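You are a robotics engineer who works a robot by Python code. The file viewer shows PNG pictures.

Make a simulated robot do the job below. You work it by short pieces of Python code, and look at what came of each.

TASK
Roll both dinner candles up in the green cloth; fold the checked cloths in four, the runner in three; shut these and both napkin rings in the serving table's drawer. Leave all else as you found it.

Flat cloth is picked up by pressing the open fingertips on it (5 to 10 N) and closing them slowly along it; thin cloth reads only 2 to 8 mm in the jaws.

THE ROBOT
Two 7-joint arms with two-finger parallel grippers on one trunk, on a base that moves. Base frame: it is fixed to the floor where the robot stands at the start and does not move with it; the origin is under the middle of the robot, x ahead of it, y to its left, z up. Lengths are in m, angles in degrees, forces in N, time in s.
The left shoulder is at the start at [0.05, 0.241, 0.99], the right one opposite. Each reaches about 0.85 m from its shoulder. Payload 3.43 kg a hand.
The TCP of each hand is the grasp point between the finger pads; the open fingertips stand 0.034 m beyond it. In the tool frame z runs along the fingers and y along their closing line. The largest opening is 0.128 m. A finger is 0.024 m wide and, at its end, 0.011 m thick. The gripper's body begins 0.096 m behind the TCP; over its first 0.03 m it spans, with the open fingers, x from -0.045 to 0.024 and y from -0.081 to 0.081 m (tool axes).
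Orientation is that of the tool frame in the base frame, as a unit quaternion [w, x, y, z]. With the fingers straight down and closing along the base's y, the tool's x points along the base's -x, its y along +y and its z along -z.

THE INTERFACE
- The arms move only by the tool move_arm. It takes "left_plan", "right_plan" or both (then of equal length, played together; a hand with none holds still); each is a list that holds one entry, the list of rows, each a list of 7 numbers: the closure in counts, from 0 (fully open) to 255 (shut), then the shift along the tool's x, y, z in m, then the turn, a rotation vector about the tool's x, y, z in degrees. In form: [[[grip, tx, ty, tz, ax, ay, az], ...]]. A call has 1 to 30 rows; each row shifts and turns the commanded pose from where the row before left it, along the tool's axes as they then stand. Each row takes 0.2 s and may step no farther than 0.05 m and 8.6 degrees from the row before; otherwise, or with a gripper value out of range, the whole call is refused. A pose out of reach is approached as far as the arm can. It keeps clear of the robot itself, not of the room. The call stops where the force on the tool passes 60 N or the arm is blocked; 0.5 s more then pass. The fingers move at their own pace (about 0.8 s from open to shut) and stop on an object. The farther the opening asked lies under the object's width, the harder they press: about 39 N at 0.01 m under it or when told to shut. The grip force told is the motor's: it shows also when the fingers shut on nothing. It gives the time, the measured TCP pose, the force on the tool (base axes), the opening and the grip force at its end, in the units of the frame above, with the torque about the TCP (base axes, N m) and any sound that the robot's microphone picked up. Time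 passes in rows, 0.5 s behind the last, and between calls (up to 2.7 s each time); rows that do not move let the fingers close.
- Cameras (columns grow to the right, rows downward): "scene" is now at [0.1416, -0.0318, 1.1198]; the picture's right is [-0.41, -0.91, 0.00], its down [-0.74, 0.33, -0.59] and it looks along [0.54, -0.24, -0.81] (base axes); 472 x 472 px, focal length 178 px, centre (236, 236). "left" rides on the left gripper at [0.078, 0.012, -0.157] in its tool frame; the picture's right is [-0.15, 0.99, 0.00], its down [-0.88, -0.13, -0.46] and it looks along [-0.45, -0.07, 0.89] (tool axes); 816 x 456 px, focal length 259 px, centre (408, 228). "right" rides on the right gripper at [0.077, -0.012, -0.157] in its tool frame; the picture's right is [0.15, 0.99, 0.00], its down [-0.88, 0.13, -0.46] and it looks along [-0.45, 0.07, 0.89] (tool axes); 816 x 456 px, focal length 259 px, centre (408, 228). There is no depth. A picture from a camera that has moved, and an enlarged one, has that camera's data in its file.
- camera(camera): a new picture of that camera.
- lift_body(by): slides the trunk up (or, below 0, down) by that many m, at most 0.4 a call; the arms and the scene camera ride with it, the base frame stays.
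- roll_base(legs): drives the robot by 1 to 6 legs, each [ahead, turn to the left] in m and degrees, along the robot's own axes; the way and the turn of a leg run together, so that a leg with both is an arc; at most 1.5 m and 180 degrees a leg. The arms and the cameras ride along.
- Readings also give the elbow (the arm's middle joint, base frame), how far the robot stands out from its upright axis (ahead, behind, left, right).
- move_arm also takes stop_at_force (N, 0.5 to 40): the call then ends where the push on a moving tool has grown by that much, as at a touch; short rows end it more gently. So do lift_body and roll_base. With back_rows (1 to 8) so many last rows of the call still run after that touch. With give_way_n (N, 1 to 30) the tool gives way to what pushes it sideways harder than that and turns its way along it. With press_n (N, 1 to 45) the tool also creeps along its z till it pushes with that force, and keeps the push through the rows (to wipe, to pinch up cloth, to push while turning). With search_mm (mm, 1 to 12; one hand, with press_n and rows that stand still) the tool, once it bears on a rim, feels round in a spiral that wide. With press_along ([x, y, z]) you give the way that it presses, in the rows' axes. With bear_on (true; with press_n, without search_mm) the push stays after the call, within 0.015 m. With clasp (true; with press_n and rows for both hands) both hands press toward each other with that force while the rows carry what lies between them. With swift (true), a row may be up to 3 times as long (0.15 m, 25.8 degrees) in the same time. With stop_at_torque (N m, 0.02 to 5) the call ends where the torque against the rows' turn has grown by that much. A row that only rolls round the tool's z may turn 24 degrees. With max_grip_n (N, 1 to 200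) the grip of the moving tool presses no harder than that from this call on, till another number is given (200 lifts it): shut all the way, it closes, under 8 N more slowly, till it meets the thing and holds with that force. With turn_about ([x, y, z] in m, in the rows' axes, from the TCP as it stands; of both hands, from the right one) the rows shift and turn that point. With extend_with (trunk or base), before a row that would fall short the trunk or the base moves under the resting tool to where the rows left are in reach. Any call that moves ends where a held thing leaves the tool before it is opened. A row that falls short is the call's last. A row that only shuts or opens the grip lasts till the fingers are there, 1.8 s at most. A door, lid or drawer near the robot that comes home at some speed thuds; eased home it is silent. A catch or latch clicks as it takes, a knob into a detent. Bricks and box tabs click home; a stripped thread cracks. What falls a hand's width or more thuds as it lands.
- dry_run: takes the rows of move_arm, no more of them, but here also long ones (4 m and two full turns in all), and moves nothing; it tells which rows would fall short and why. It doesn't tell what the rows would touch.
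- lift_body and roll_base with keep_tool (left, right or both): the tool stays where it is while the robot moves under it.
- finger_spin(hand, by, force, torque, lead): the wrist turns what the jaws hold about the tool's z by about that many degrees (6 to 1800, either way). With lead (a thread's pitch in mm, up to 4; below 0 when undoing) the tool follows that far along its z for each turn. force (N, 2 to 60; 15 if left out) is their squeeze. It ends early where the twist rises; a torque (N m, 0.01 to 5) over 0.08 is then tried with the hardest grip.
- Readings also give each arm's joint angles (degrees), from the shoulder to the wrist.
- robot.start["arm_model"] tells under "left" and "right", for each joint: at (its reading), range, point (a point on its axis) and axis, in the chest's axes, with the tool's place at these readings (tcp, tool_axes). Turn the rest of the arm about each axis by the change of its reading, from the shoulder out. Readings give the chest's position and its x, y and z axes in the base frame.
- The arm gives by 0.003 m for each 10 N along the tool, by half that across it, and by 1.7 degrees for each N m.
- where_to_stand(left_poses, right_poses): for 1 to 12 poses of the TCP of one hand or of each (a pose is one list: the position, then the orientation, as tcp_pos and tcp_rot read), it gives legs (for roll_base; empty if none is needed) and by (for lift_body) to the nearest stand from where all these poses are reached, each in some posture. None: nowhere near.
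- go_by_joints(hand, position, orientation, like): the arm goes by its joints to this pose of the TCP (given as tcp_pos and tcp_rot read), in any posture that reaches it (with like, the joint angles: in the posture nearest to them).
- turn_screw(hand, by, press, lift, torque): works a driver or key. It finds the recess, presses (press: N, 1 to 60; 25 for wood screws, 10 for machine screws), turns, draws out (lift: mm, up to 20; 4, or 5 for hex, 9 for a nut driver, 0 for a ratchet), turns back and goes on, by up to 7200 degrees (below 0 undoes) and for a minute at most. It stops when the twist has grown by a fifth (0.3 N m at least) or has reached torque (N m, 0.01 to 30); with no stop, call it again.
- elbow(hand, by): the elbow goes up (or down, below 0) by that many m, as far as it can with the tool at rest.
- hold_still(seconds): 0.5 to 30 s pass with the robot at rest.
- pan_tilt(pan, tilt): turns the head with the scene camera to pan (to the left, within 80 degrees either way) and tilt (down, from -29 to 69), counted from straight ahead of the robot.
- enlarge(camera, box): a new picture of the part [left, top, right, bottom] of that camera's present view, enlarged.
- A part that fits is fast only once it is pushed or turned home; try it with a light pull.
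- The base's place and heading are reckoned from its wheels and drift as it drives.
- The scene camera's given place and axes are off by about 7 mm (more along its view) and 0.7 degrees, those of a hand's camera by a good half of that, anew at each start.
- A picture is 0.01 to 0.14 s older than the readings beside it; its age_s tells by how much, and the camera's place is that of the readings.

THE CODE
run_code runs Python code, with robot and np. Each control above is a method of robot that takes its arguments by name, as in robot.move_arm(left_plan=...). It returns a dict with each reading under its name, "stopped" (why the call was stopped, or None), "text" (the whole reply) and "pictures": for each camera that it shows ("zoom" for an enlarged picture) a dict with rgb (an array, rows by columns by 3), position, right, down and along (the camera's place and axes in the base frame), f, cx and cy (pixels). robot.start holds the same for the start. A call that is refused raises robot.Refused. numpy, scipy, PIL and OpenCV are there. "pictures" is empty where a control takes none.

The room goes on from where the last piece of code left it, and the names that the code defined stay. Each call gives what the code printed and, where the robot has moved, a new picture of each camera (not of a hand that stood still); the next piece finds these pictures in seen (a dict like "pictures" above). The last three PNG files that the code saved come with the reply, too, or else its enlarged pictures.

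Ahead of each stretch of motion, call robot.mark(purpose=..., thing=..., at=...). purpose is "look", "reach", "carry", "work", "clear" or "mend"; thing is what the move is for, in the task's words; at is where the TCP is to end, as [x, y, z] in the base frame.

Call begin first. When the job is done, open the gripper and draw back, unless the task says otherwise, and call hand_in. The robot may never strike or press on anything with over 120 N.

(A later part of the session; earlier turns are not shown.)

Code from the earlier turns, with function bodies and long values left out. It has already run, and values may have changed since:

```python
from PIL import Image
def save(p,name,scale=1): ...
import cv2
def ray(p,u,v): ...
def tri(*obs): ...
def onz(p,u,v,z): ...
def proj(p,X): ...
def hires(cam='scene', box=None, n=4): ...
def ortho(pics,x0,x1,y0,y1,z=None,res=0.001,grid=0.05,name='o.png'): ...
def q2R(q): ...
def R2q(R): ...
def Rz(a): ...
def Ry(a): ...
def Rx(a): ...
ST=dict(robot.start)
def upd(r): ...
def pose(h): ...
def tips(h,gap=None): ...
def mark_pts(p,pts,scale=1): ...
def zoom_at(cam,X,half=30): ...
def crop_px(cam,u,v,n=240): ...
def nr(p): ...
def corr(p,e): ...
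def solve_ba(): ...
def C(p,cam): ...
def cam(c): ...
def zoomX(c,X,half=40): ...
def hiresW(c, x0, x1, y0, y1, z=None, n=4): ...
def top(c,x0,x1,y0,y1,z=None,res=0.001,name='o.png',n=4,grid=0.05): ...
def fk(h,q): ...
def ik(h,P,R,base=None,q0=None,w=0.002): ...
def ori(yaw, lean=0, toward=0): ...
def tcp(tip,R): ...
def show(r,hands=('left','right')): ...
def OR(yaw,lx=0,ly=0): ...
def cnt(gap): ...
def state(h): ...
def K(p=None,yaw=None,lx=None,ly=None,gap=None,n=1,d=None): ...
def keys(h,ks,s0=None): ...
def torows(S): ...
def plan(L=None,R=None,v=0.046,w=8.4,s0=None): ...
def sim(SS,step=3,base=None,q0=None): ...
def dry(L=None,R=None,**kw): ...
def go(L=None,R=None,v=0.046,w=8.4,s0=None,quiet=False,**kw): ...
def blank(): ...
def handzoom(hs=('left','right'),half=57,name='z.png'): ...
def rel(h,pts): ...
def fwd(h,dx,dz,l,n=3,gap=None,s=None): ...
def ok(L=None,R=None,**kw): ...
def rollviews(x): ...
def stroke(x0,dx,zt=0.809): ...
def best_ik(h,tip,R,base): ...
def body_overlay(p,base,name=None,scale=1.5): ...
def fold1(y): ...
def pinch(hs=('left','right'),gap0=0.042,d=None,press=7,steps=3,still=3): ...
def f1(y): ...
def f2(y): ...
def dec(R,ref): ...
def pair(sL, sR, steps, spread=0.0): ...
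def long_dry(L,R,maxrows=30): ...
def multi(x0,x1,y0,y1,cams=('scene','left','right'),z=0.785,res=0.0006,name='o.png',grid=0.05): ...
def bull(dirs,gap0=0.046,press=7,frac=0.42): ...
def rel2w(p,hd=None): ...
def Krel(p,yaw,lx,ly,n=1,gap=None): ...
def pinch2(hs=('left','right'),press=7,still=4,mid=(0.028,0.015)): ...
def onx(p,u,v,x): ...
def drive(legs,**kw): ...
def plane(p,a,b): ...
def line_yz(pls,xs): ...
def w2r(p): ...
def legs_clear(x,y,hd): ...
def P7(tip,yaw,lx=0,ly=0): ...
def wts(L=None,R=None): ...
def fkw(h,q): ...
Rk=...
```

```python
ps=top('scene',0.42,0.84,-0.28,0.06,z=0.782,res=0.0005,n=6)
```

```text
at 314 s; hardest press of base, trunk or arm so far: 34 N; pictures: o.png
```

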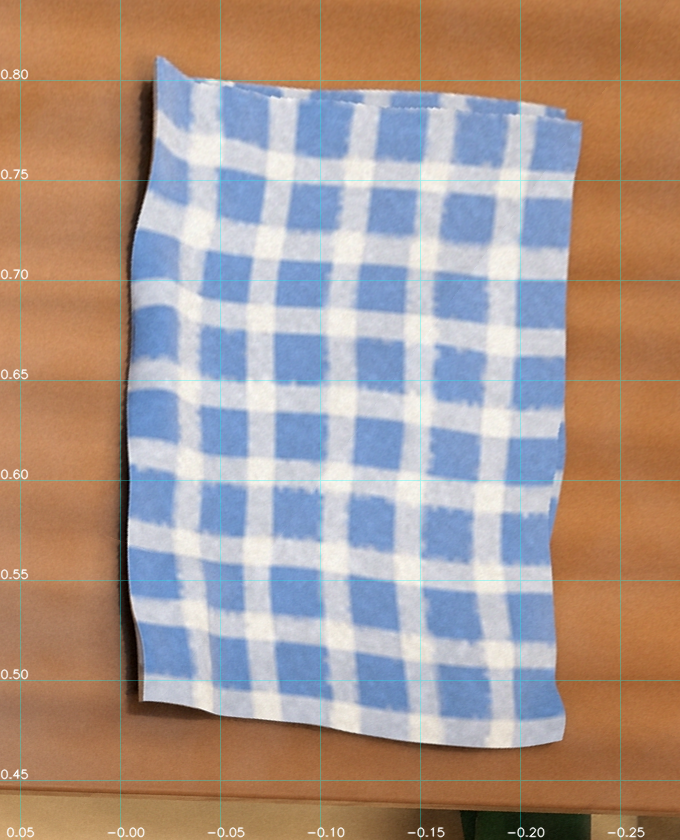

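```python
robot.mark(purpose='clear',thing='candles rolled in the green cloth',at=[0.315,-0.345,0.75])
go(None,[K(d=[0,0.002,0.002],gap=0.072,n=3),K(n=1),K([0.316,-0.352,0.70],ly=5,n=3)],max_grip_n=200)
robot.mark(purpose='reach',thing='blue checked cloth',at=[0.624,-0.224,0.832])
Lk=[K(n=1),K([0.72,0.2,0.89],yaw=95,lx=0,ly=14,n=2),K([0.645,0.01,0.85],yaw=86,lx=1.4,ly=20,gap=0.04,n=2),K([0.640,-0.006,0.812],n=3)]
Rk=[K([0.33,-0.335,0.80],yaw=-190,ly=0,n=3),K([0.46,-0.28,0.875],yaw=-228,ly=-8,gap=0.05,n=4),K([0.61,-0.22,0.84],yaw=-272,lx=-1.4,ly=-20,gap=0.036,n=5),K([0.624,-0.212,0.798],yaw=-274,n=3)]
if ok(Lk,Rk):
    go(Lk,Rk);handzoom(half=70)
```

```text
t 316.1 stopped: None
right tip [ 0.3157 -0.3528  0.6998] z [ 0.01 -0.09 -1.  ] F [-1.8, -2.1, -0.1] gap 0.0718 gf 0.1 q [86, 96, -117, 92, -96, 57, -18]
right joints allow a turn about the tool's z of: [190.0, -150.0] | hardest press of base, trunk or arm so far: 34 N | stops so far: 1
  err right [-0.3 -0.8 -0.2  0.  -0.3  0.2] rows 7
t 320.0 stopped: None
left tip [ 0.6398 -0.0056  0.8122] z [-0.02 -0.34 -0.94] F [0.6, -0.2, 0.6] gap 0.0392 gf 0.0 q [79, -6, -88, 67, -100, 69, -2]
right tip [ 0.624  -0.2115  0.7972] z [ 0.02  0.35 -0.94] F [0.1, -1.2, -0.8] gap 0.0377 gf 0.1 q [84, 47, -96, 49, -67, 85, 73]
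left joints allow a turn about the tool's z of: [170.0, -180.0] | right joints allow a turn about the tool's z of: [100.0, -240.0] | hardest press of base, trunk or arm so far: 34 N | stops so far: 1
  err left [-0.2  0.4  0.2  0.2 -0.  -0.2] rows 17
  err right [ 0.   0.5 -0.8  0.1  0.1 -0.2] rows 17
at 320 s; hardest press of base, trunk or arm so far: 34 N; pictures: scene, right, left, z.png
```

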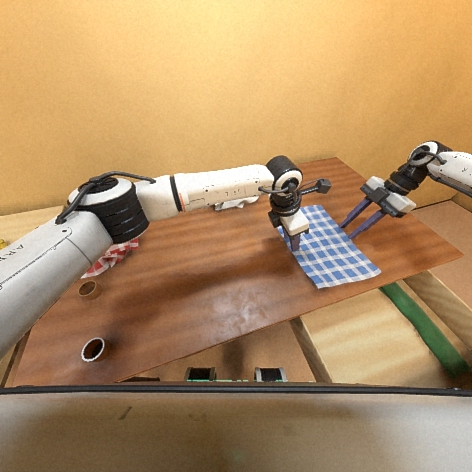

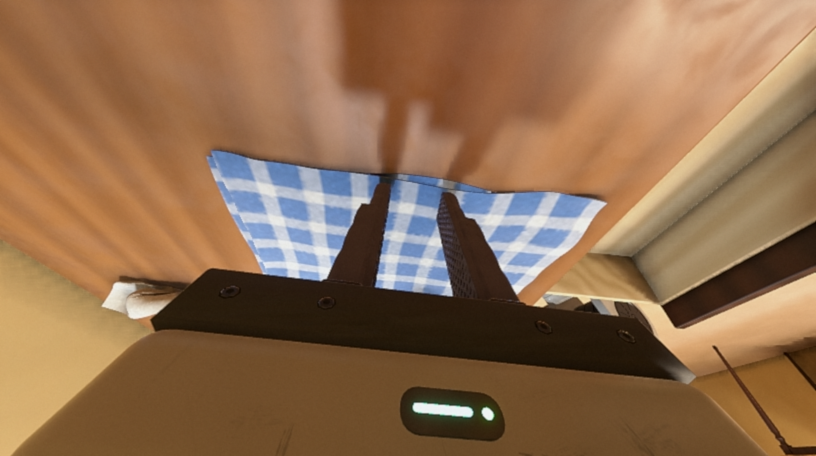

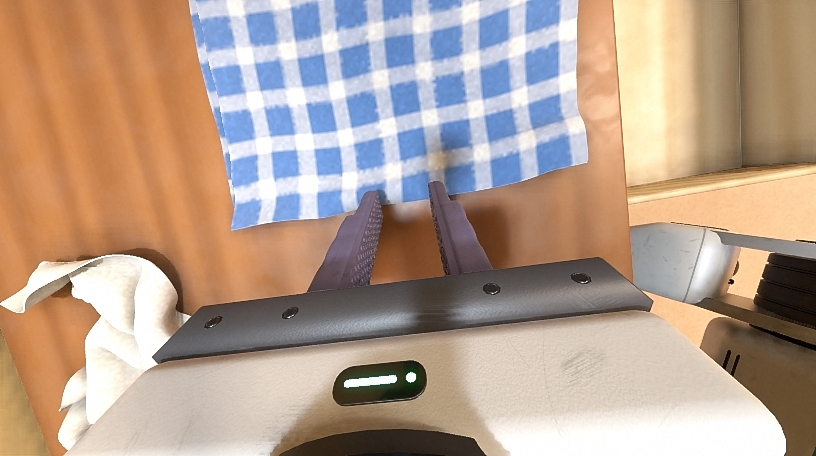

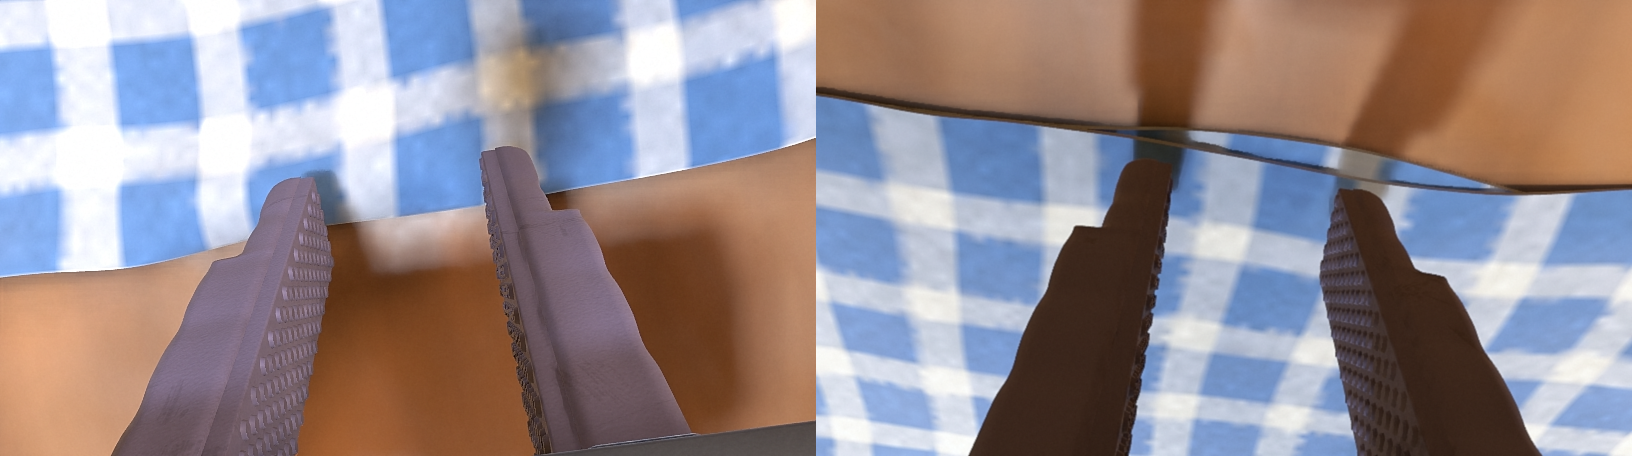

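```python
def tipcorners(h,gap=None,w=0.012):
    p,R=pose(h);g=ST[h+'_finger_gap'] if gap is None else gap
    return np.array([p+R@np.array([sx*w,sy*(g/2+t),0.034]) for sy in(-1,1) for t in(0,0.011) for sx in(1,-1)])
z=zoomX('right',[0.622,-0.218,0.781],68)
im=np.asarray(z['rgb']).astype(np.uint8).copy()
for u,v in proj(z,tipcorners('right')): cv2.circle(im,(int(u),int(v)),2,(255,0,0),-1)
Image.fromarray(im).resize((1428,798)).save('r.png')
ortho([cam('right'),z],0.56,0.68,-0.245,-0.195,z=0.7805,res=0.00015,grid=0.01,name='o.png')
print(tipcorners('right').round(4))
zl=zoomX('left',[0.64,-0.005,0.785],90)
ortho([cam('left'),zl],0.46,0.82,-0.06,0.04,z=0.79,res=0.0005,grid=0.02,name='o2.png')
```

```text
[[ 0.6421 -0.2241  0.793 ]
 [ 0.6436 -0.2016  0.8013]
 [ 0.653  -0.2248  0.793 ]
 [ 0.6546 -0.2024  0.8013]
 [ 0.6045 -0.2215  0.7931]
 [ 0.606  -0.199   0.8014]
 [ 0.5935 -0.2207  0.7931]
 [ 0.595  -0.1983  0.8014]]
at 320 s; hardest press of base, trunk or arm so far: 34 N; pictures: r.png, o.png, o2.png
```

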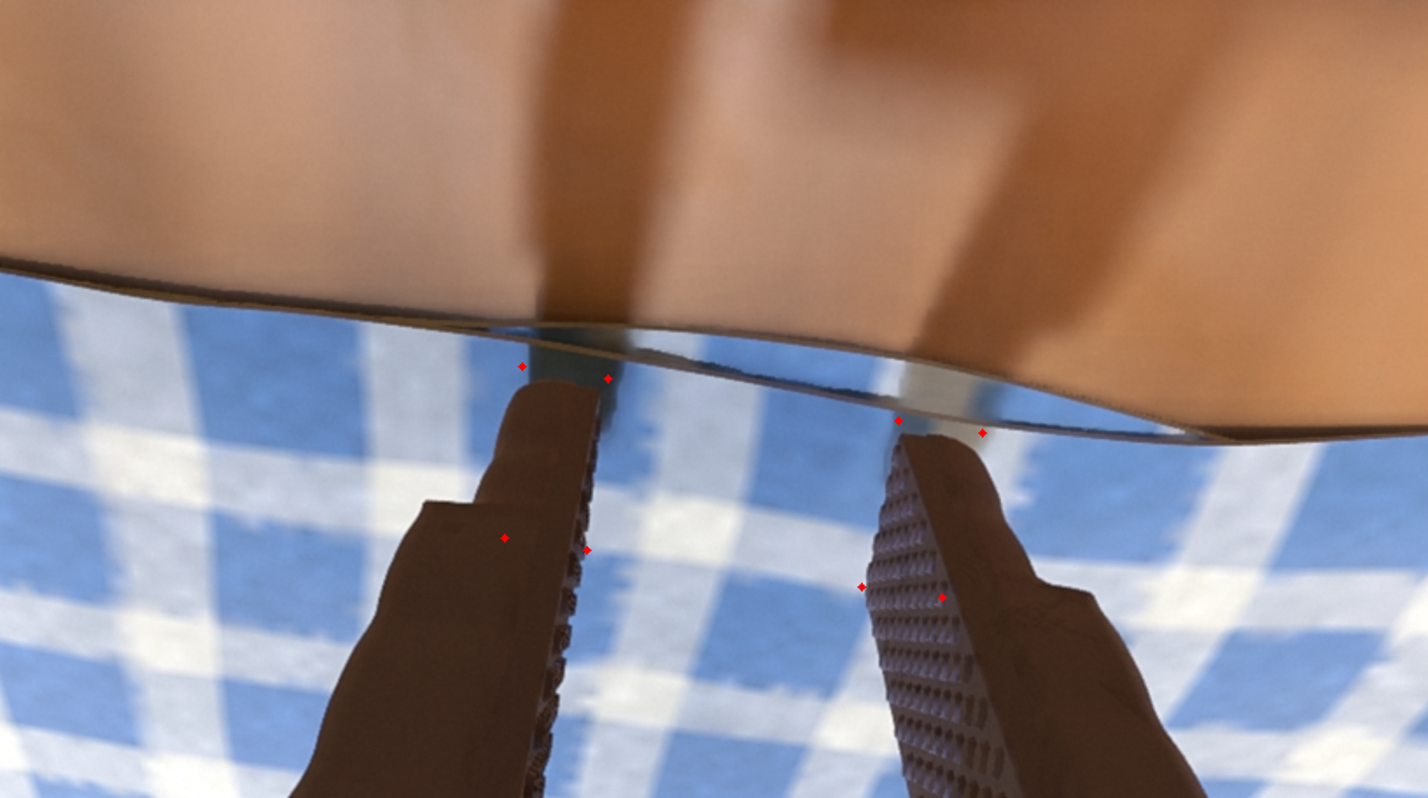

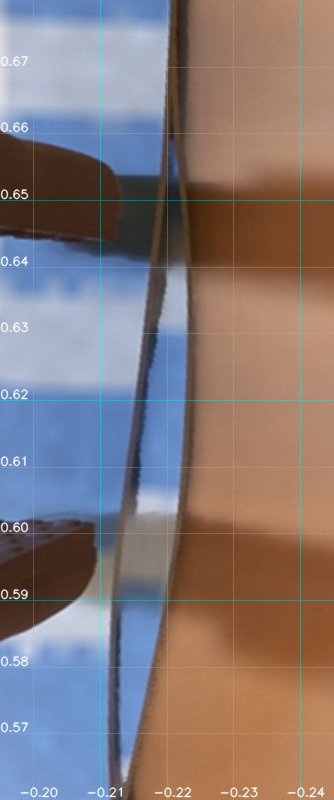

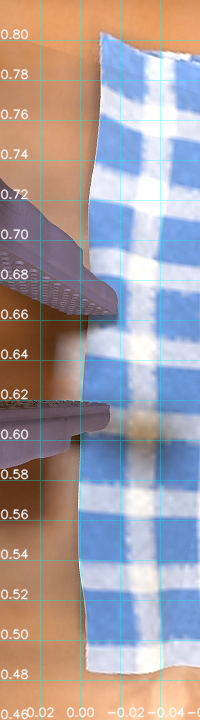

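```python
Lk=[K([0.6415,-0.0155,0.7885],n=4)]
Rk=[K([0.624,-0.2108,0.7868],lx=-2.0,n=4)]
if ok(Lk,Rk):
    go(Lk,Rk);handzoom(half=50)
    print(tipcorners('right').round(4)[[0,4]],tipcorners('left').round(4)[[1,5]])
```

```text
t 321.8 stopped: None
left tip [ 0.6417 -0.0162  0.7886] z [-0.02 -0.34 -0.94] F [1.2, 0.0, 1.2] gap 0.0392 gf 0.1 q [77, -8, -89, 62, -101, 67, -4]
right tip [ 0.6246 -0.2106  0.7872] z [ 0.03  0.34 -0.94] F [-0.2, -0.2, 0.2] gap 0.0359 gf 0.0 q [83, 47, -96, 50, -67, 83, 73]
left joints allow a turn about the tool's z of: [160.0, -180.0] | right joints allow a turn about the tool's z of: [100.0, -240.0] | hardest press of base, trunk or arm so far: 34 N | stops so far: 1
  err left [ 0.2 -0.7  0.1  0.   0.   0. ] rows 4
  err right [0.6 0.2 0.4 0.1 0.3 0.1] rows 4
[[ 0.6417 -0.223   0.7831]
 [ 0.6059 -0.2206  0.783 ]] [[ 0.662  -0.0062  0.7845]
 [ 0.6229 -0.0036  0.7846]]
at 322 s; hardest press of base, trunk or arm so far: 34 N; pictures: scene, right, left, z.png
```

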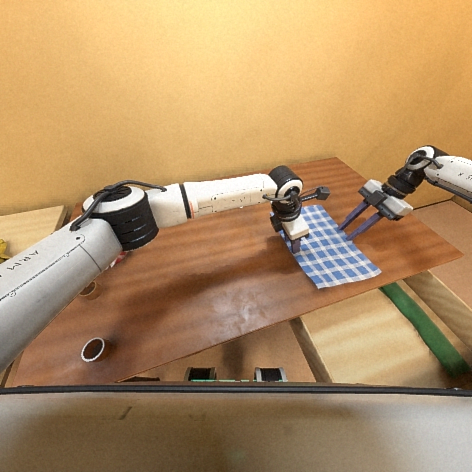

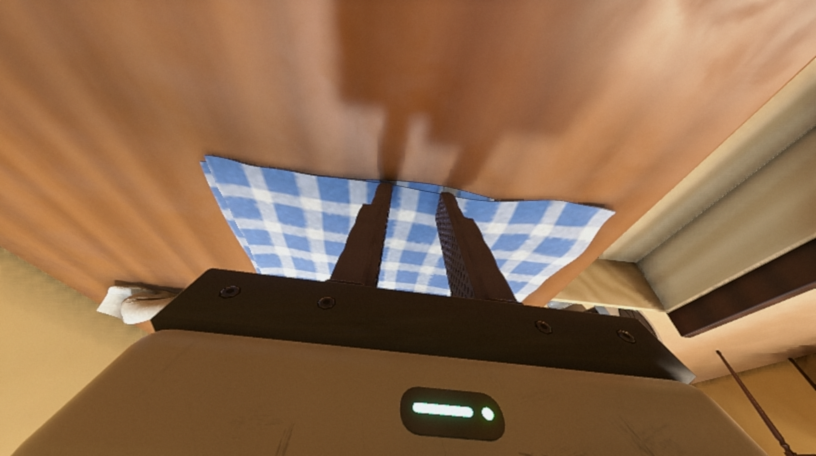

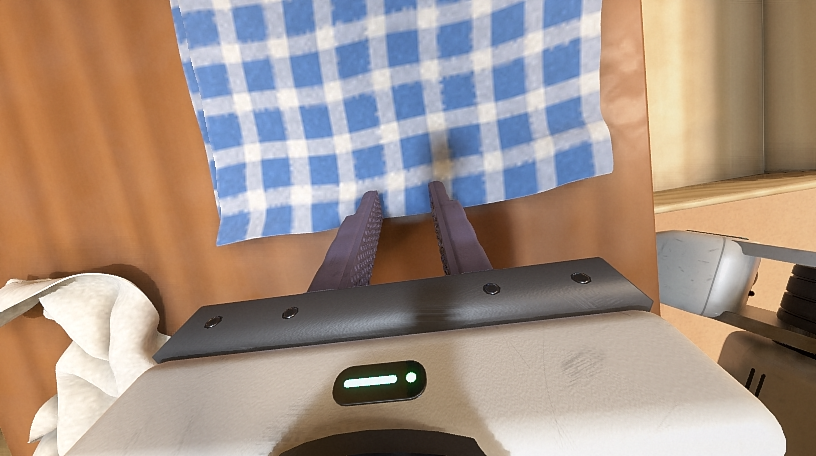

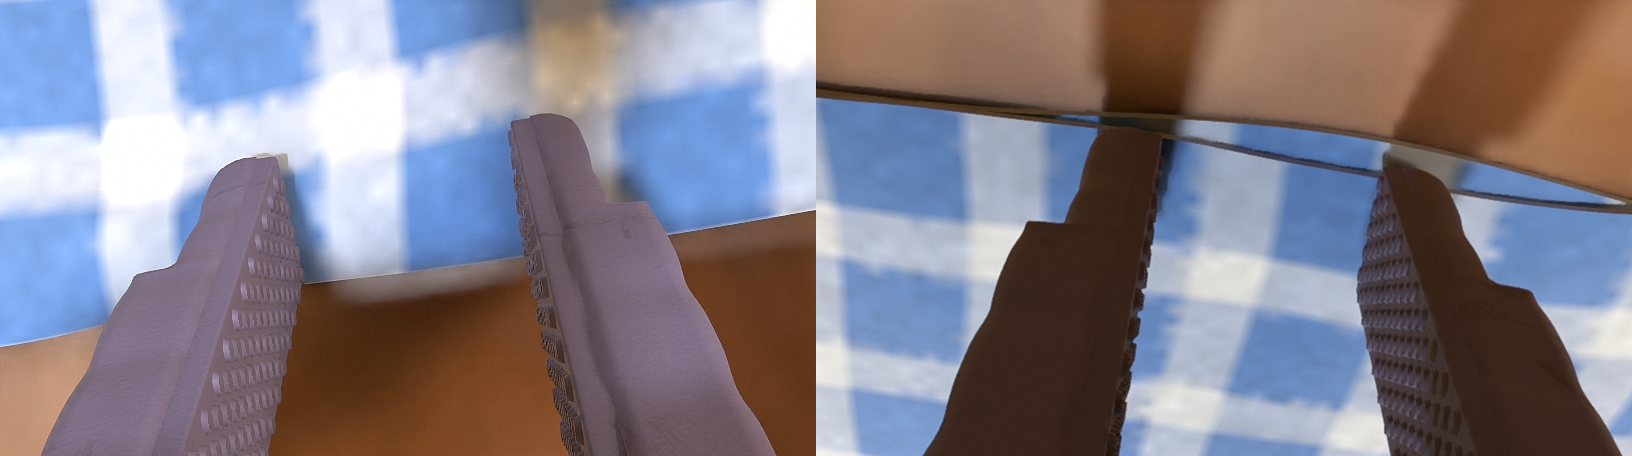

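```python
robot.mark(purpose='work',thing='blue checked cloth',at=[0.635,-0.222,0.817])
def apinch(us,g0,press=7,still=4,side=None):
    ks={}
    for h,u in us.items():
        u=np.array([u[0],u[1],0.]);g=np.linspace(g0[h],0.015,4)[1:];st=(g0[h]-0.015)/6
        sd=np.zeros(3) if side is None or h not in side else np.array(side[h])
        ks[h]=[K(d=sd,n=1),K(n=still-1),K(d=u*0.001,gap=g[0]),K(d=u*st,gap=g[1]),K(d=u*st,gap=g[2]),K(d=u*(st-0.001),gap=0.0),K(n=2)]
    return go(ks.get('left'),ks.get('right'),press_n=press)
u=[np.cos(np.radians(-4)),np.sin(np.radians(-4))]
r=apinch({'left':u,'right':u},{'left':0.039,'right':0.036},side={'right':[0,-0.0004,0]})
handzoom(half=60)
```

```text
t 324.5 stopped: None
left tip [ 0.6532 -0.0198  0.7854] z [-0.02 -0.35 -0.94] F [-0.7, -0.8, 6.8] gap 0.0033 gf 39.2 q [77, -9, -88, 58, -100, 66, -8]
right tip [ 0.6356 -0.21    0.7867] z [ 0.04  0.35 -0.94] F [-0.1, -0.8, 7.9] gap 0.0078 gf 26.4 q [82, 45, -95, 45, -66, 84, 71]
left joints allow a turn about the tool's z of: [160.0, -180.0] | right joints allow a turn about the tool's z of: [100.0, -240.0] | hardest press of base, trunk or arm so far: 34 N | stops so far: 1
  err left [-0.4 -2.7 -3.2 -0.4 -0.1  0.5] rows 10
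  err right [ 0.6  1.7 -0.5  0.1 -0.6 -0.3] rows 10
at 325 s; hardest press of base, trunk or arm so far: 34 N; pictures: scene, right, left, z.png
```

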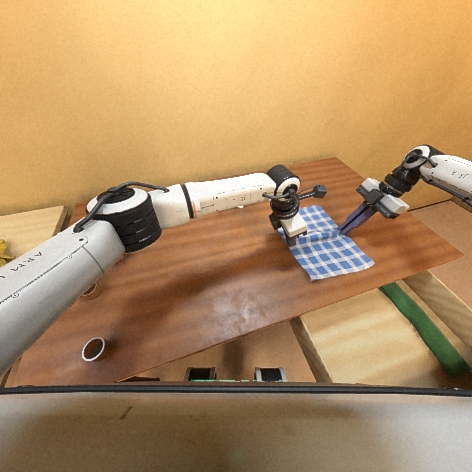

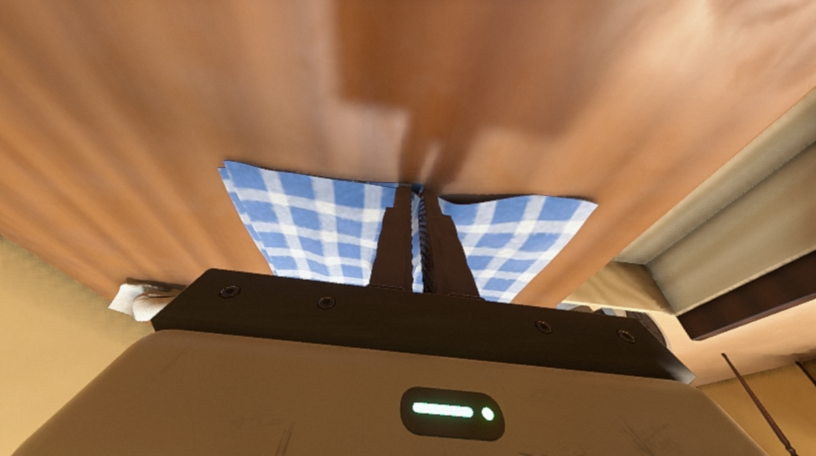

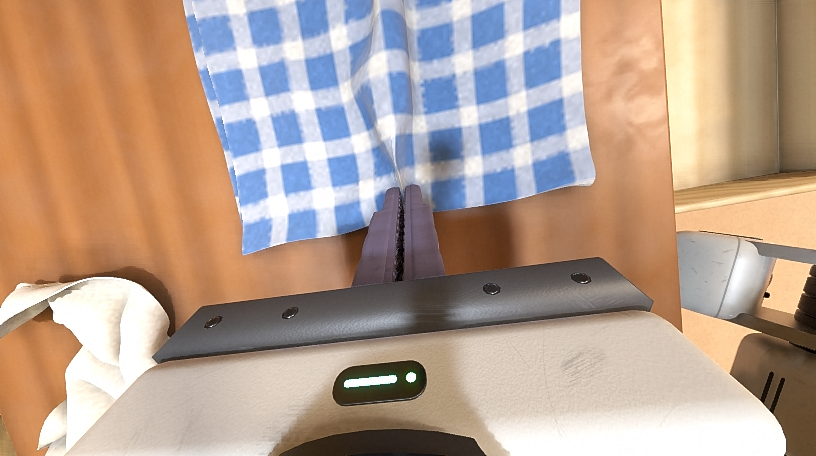

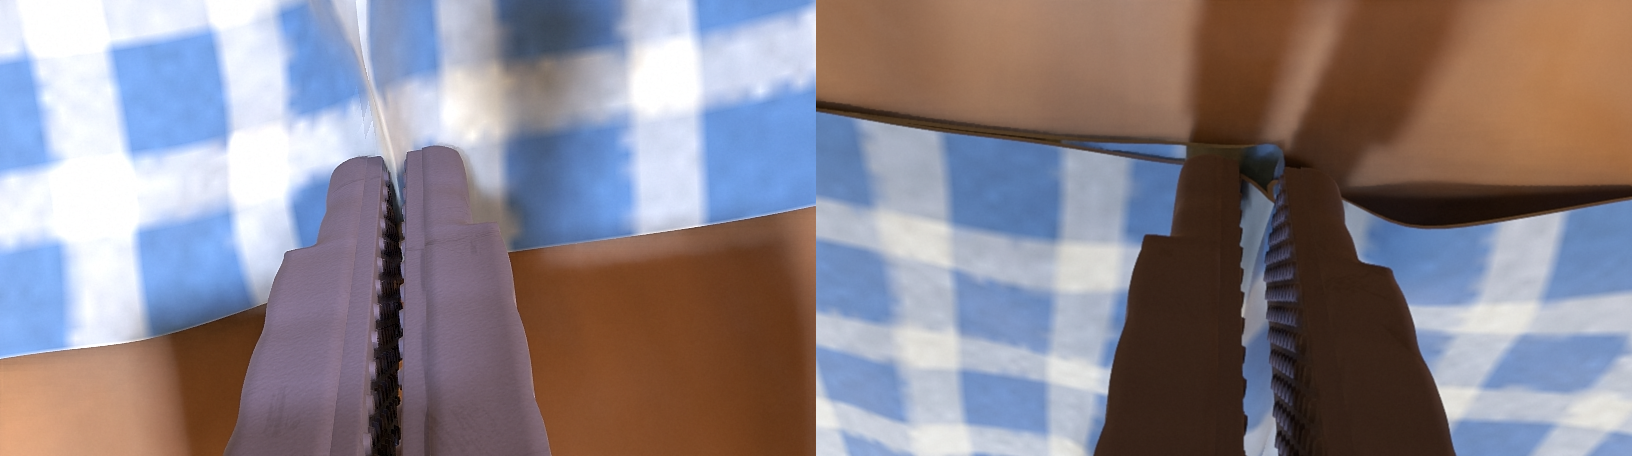

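```python
p,R=pose('right');z=zoomX('right',p+0.034*R[:,2]+[-0.01,-0.008,0],38)
im=np.asarray(z['rgb']).astype(float);im=255*(im/255)**0.6
Image.fromarray(im.astype(np.uint8)).resize((1428,798),Image.LANCZOS).save('r.png')
save(zoomX('scene',[0.64,-0.11,0.79],50),'s.png',2)
save(zoomX('left',[0.64,-0.12,0.79],120),'l.png',1.5)
```

```text
at 325 s; hardest press of base, trunk or arm so far: 34 N; pictures: r.png, s.png, l.png
```

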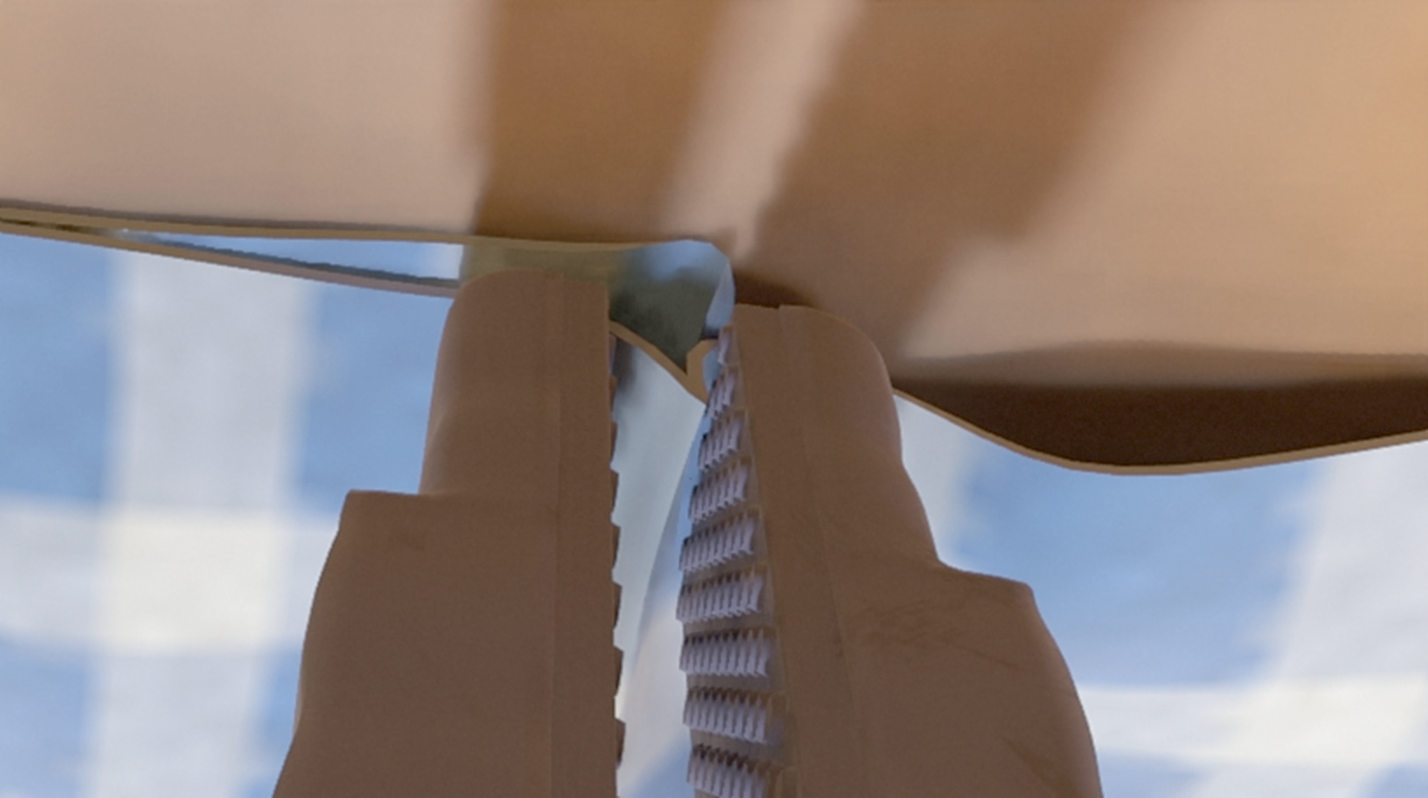

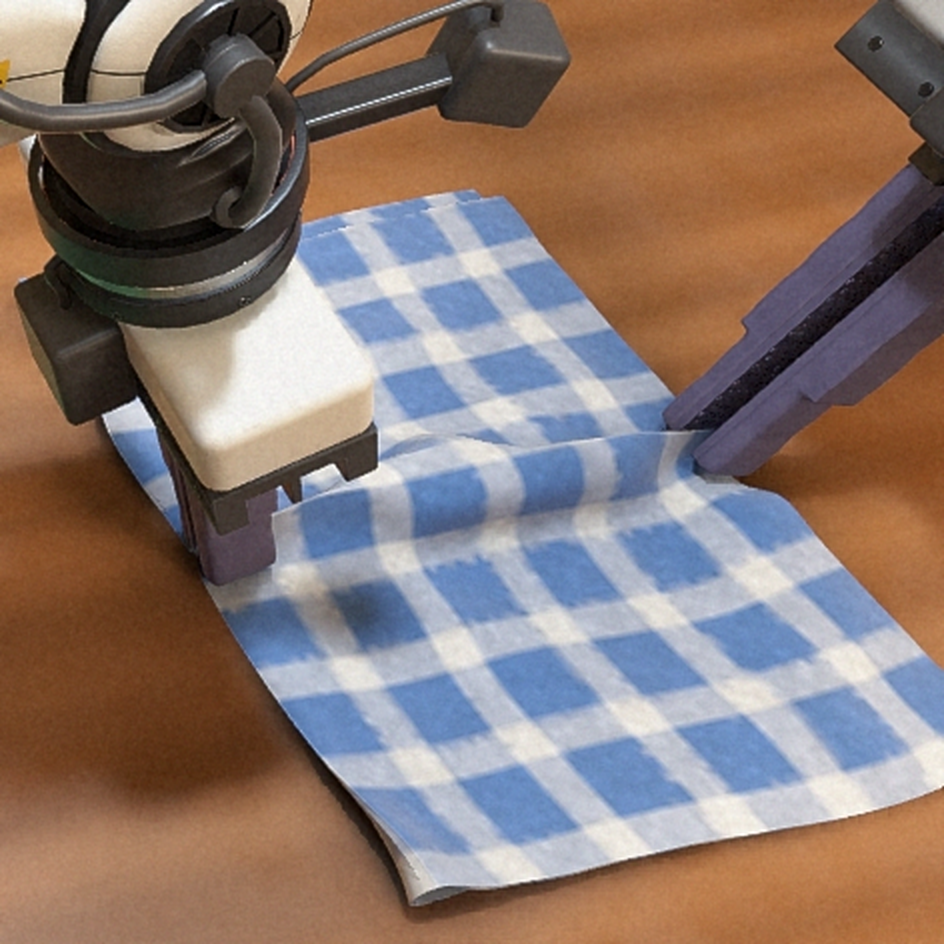

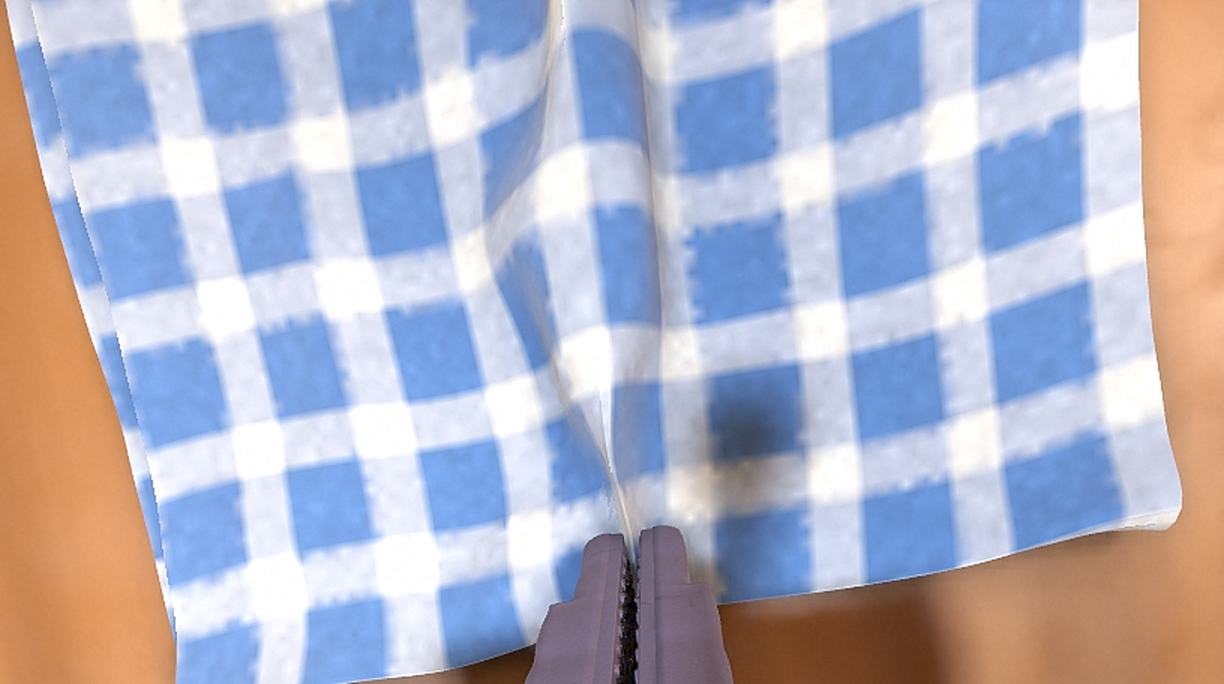

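```python
Lk=[K(d=[-0.001,0.001,0.010],n=3),K(d=[-0.004,0.001,0.035],n=3)]
Rk=[K(d=[-0.001,0.0,0.010],n=3),K(d=[-0.004,0.0,0.035],n=3)]
if ok(Lk,Rk):
    go(Lk,Rk)
    p,R=pose('right');z=zoomX('right',p+0.034*R[:,2]+[0,0,-0.02],80)
    im=np.asarray(z['rgb']).astype(float);im=255*(im/255)**0.7
    Image.fromarray(im.astype(np.uint8)).resize((1224,684),Image.LANCZOS).save('r.png')
    save(zoomX('scene',[0.64,-0.11,0.80],50),'s.png',2)
```

```text
t 326.1 stopped: None
left tip [ 0.6486 -0.0175  0.8268] z [-0.02 -0.34 -0.94] F [0.0, -1.6, -0.5] gap 0.0033 gf 38.9 q [81, -8, -86, 62, -99, 70, -5]
right tip [ 0.6301 -0.2094  0.8271] z [ 0.03  0.35 -0.94] F [0.7, 0.4, -2.0] gap 0.0033 gf 9.5 q [87, 48, -95, 51, -67, 87, 75]
left joints allow a turn about the tool's z of: [160.0, -180.0] | right joints allow a turn about the tool's z of: [100.0, -250.0] | hardest press of base, trunk or arm so far: 34 N | stops so far: 1
  err left [ 0.4  0.2 -3.7  0.1 -0.1 -0.2] rows 6
  err right [-0.6  0.7 -4.6  0.1  0.3  0.1] rows 6
at 326 s; hardest press of base, trunk or arm so far: 34 N; pictures: scene, right, left, r.png, s.png
```

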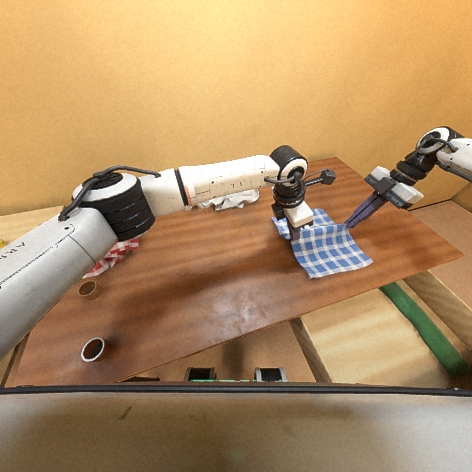

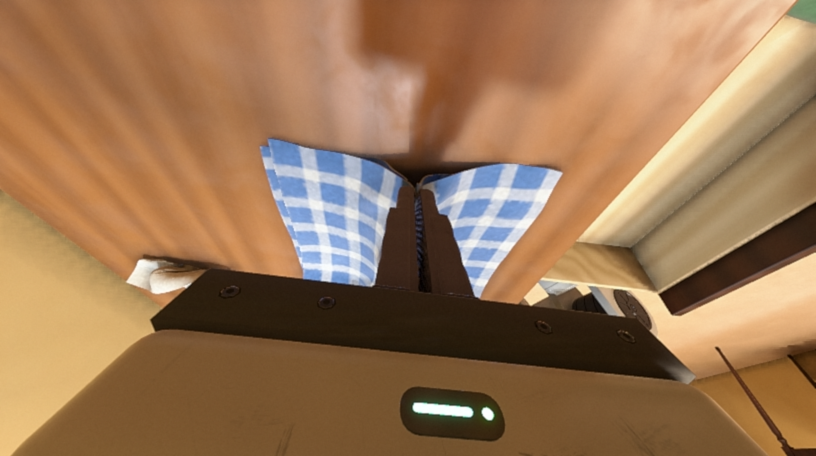

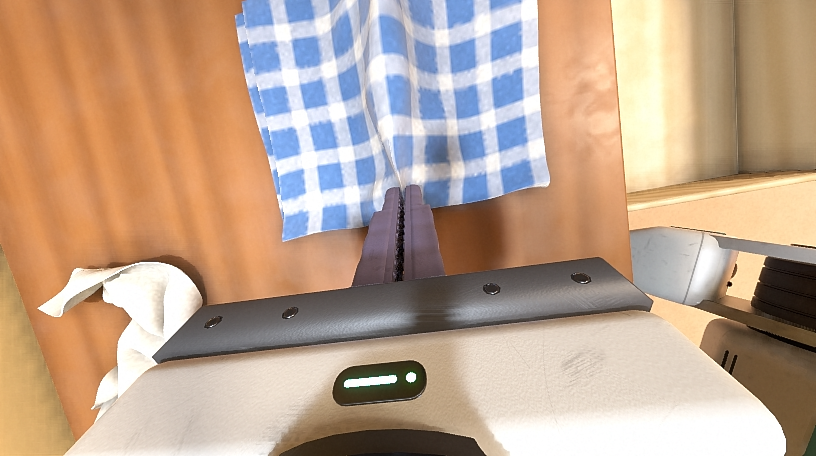

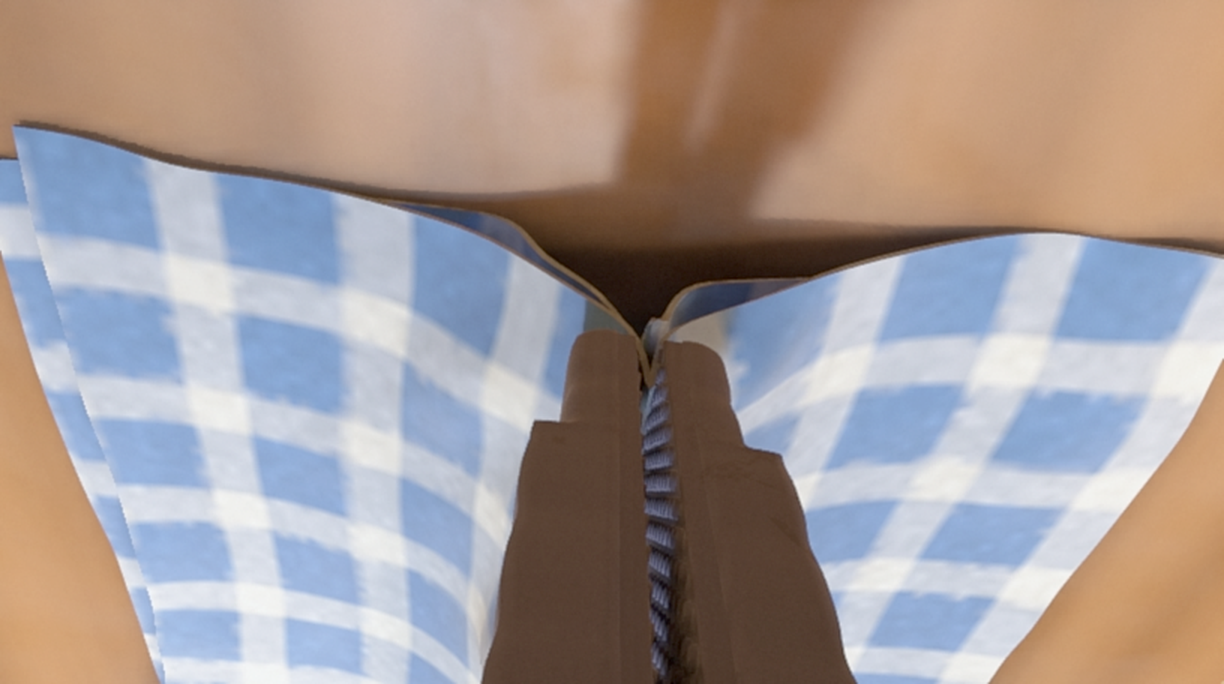

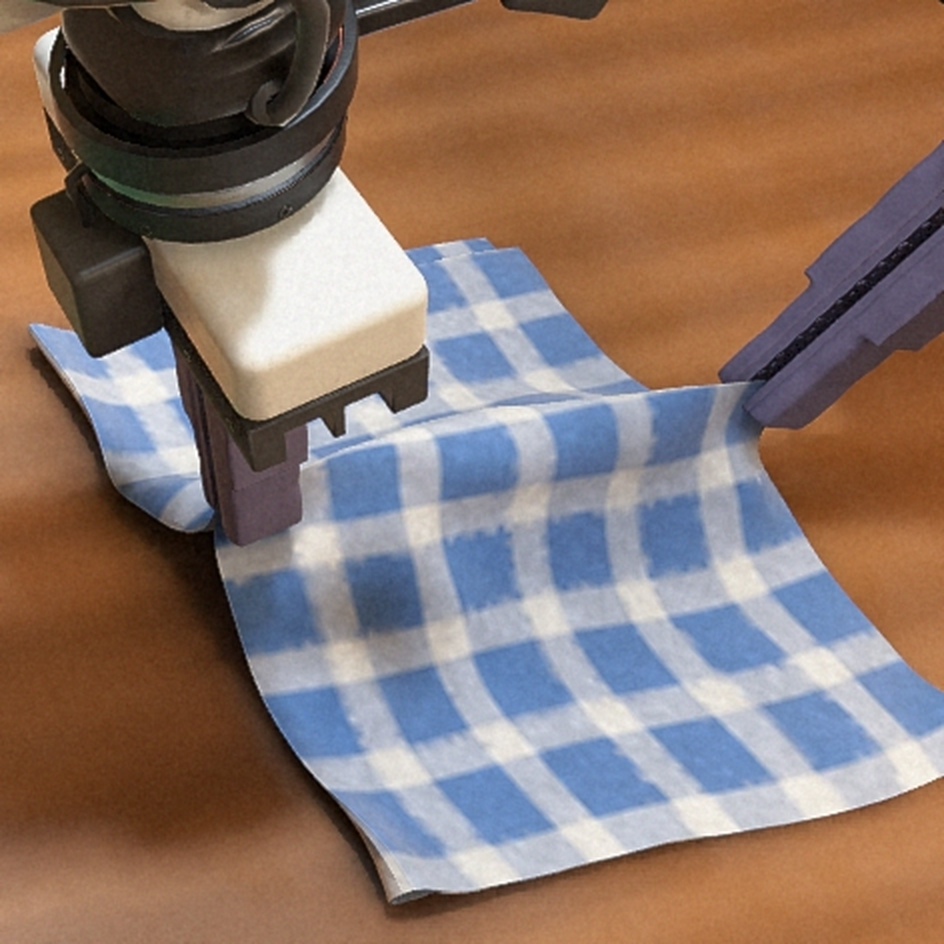

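```python
Lk=[K([0.644,-0.016,0.89],n=4),K([0.640,-0.0155,0.965],n=5)]
Rk=[K([0.6265,-0.2105,0.89],n=4),K([0.623,-0.2105,0.965],n=5)]
if ok(Lk,Rk):
    go(Lk,Rk)
    p,R=pose('right');z=zoomX('right',p+0.034*R[:,2]+[0,0,-0.06],130)
    im=np.asarray(z['rgb']).astype(float);im=255*(im/255)**0.7
    Image.fromarray(im.astype(np.uint8)).resize((1224,684),Image.LANCZOS).save('r.png')
    save(zoomX('scene',[0.63,-0.11,0.89],55),'s.png',2)
```

```text
t 328.5 stopped: None
left tip [ 0.6402 -0.0157  0.9648] z [-0.02 -0.34 -0.94] F [0.5, -0.7, 0.7] gap 0.0033 gf 38.8 q [94, -9, -78, 62, -91, 82, -3]
right tip [ 0.6242 -0.2103  0.9652] z [ 0.03  0.35 -0.94] F [0.0, 1.3, -0.7] gap 0.0033 gf 9.6 q [100, 48, -92, 50, -68, 103, 80]
left joints allow a turn about the tool's z of: [170.0, -170.0] | right joints allow a turn about the tool's z of: [90.0, -250.0] | hardest press of base, trunk or arm so far: 34 N | stops so far: 1
  err left [ 0.2 -0.2 -0.2  0.   0.   0. ] rows 9
  err right [1.2 0.2 0.2 0.  0.  0. ] rows 9
at 332 s; hardest press of base, trunk or arm so far: 34 N; pictures: scene, right, left, r.png, s.png
```

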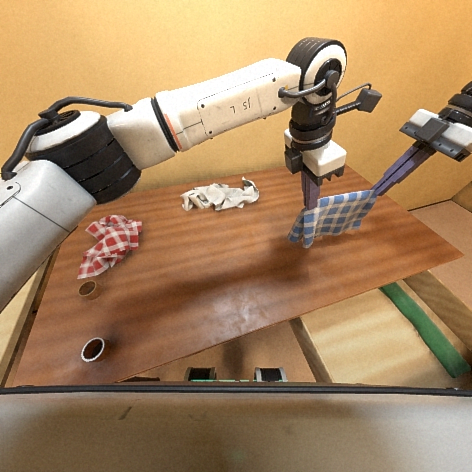

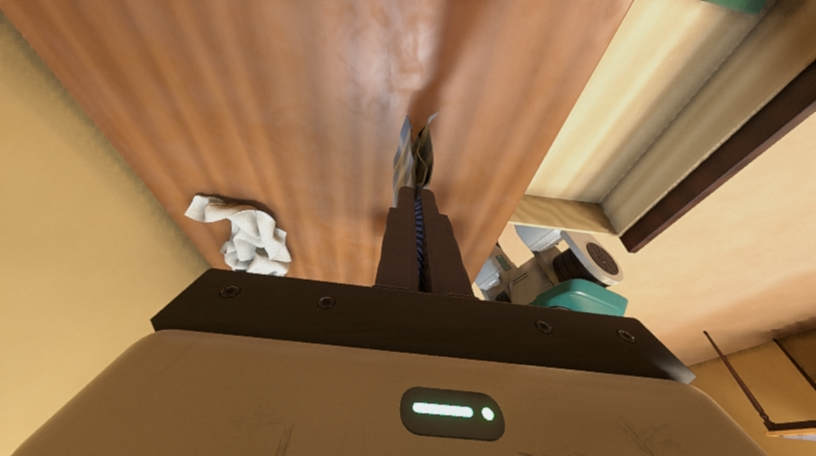

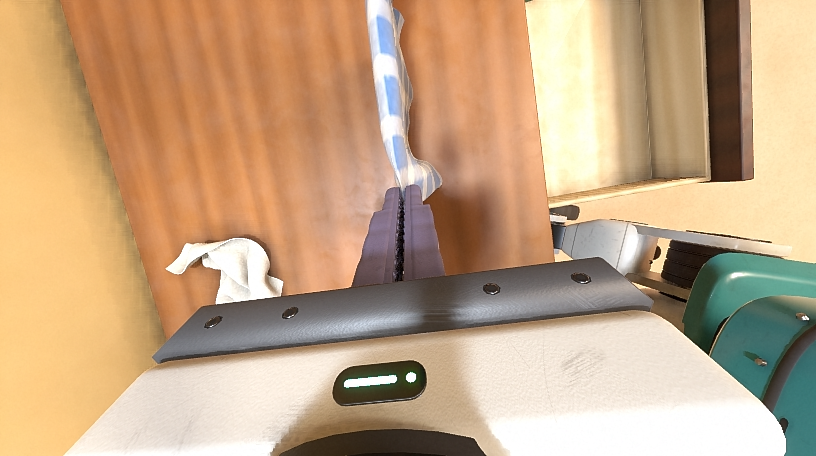

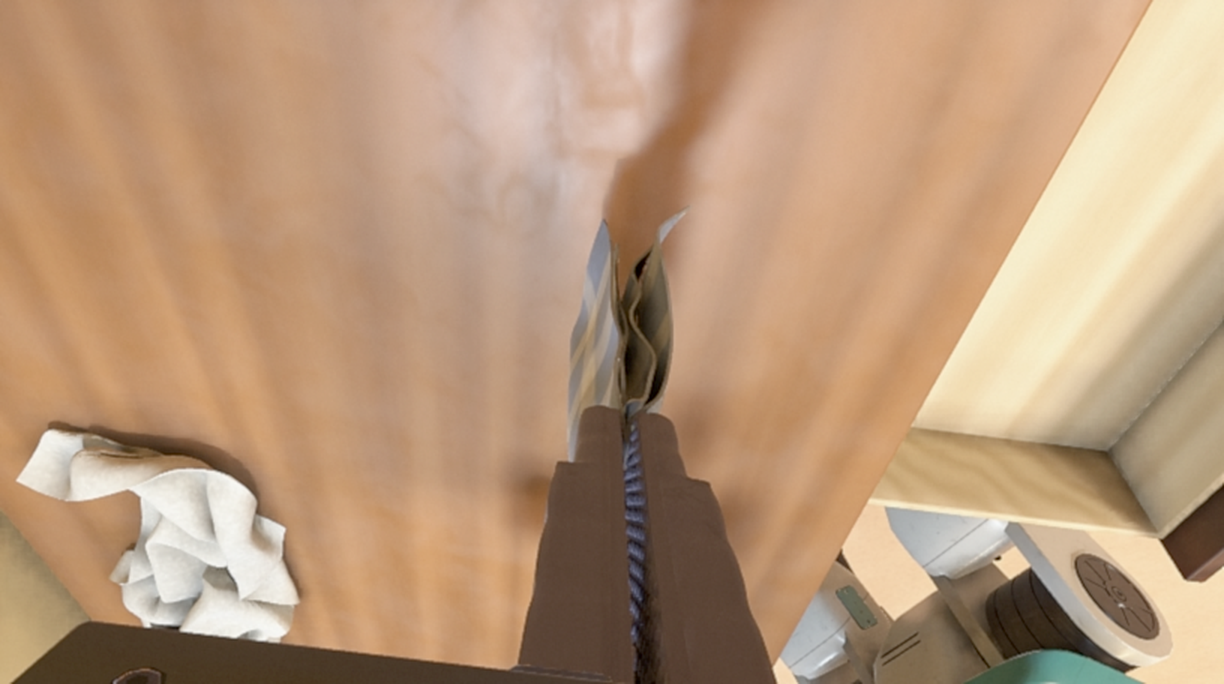

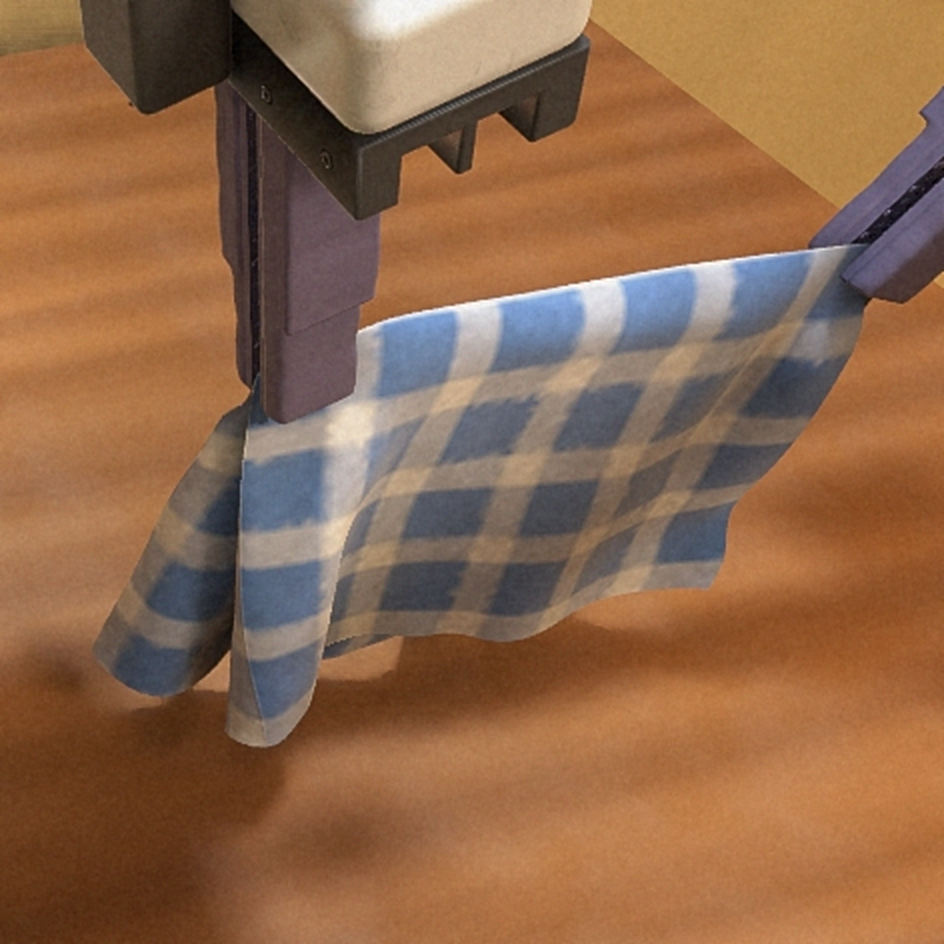

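```python
base=(0.2417,0.3258,-70,1.1308)
ql=np.array(ST['left_joint angles']);qr=np.array(ST['right_joint angles'])
for y,z,ly in((-0.29,0.86,28),(-0.29,0.765,30),(-0.21,0.68,25),(-0.15,0.635,20)):
    R=OR(-2.7,-5,ly);ql,e,el=ik('left',tcp([0.38,y,z],R),R,base,ql);print('L',ql,e,el)
    R=OR(-362.7,-3,ly);qr,e,el=ik('right',tcp([0.187,y,z],R),R,base,qr);print('R',qr,e,el)
robot.mark(purpose='carry',thing='blue checked cloth',at=[0.19,-0.14,0.67])
r=drive([[0,-50]])
print(state('left').round(3),state('right').round(3))
```

```text
L [  91.   -3.  -99.   63. -110.   68.  -40.] 0.0 [0.56 0.06 1.13]
R [  76.   51.  -79.  109. -125.   84.  170.] 0.0 [-0.11 -0.07  1.08]
L [  82.   -4. -105.   60. -119.   59.  -35.] 0.0 [0.55 0.06 1.08]
R [  56.   48.  -72.  105. -141.   78.  170.] 0.0 [-0.11 -0.05  1.01]
L [  75.    0. -110.   72. -126.   59.  -24.] 0.0 [0.57 0.08 1.05]
R [  34.   44.  -60.  110. -153.   80.  170.] 0.0 [-0.11 -0.    0.94]
L [  72.    3. -113.   77. -128.   60.  -20.] 0.0 [0.58 0.09 1.03]
R [  23.   42.  -57.  111. -157.   81.  170.] 0.0 [-0.11  0.03  0.91]
t 334.7 stopped: None
hardest press of base, trunk or arm so far: 34 N | stops so far: 1
[0.2435, 0.3259, -70.6] [0.2414, 0.3258, 1.1307] [0.63, 0.28, 0.3, 0.53]
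[ 2.3000e-01 -1.9900e-01  9.6400e-01  3.5361e+01  1.6222e+01  1.1701e+01
  2.5500e+02] [ 6.90000e-02 -3.10000e-01  9.65000e-01 -3.24382e+02 -1.67040e+01
 -1.12970e+01  2.55000e+02]
at 335 s; hardest press of base, trunk or arm so far: 34 N; pictures: scene, right, left
```

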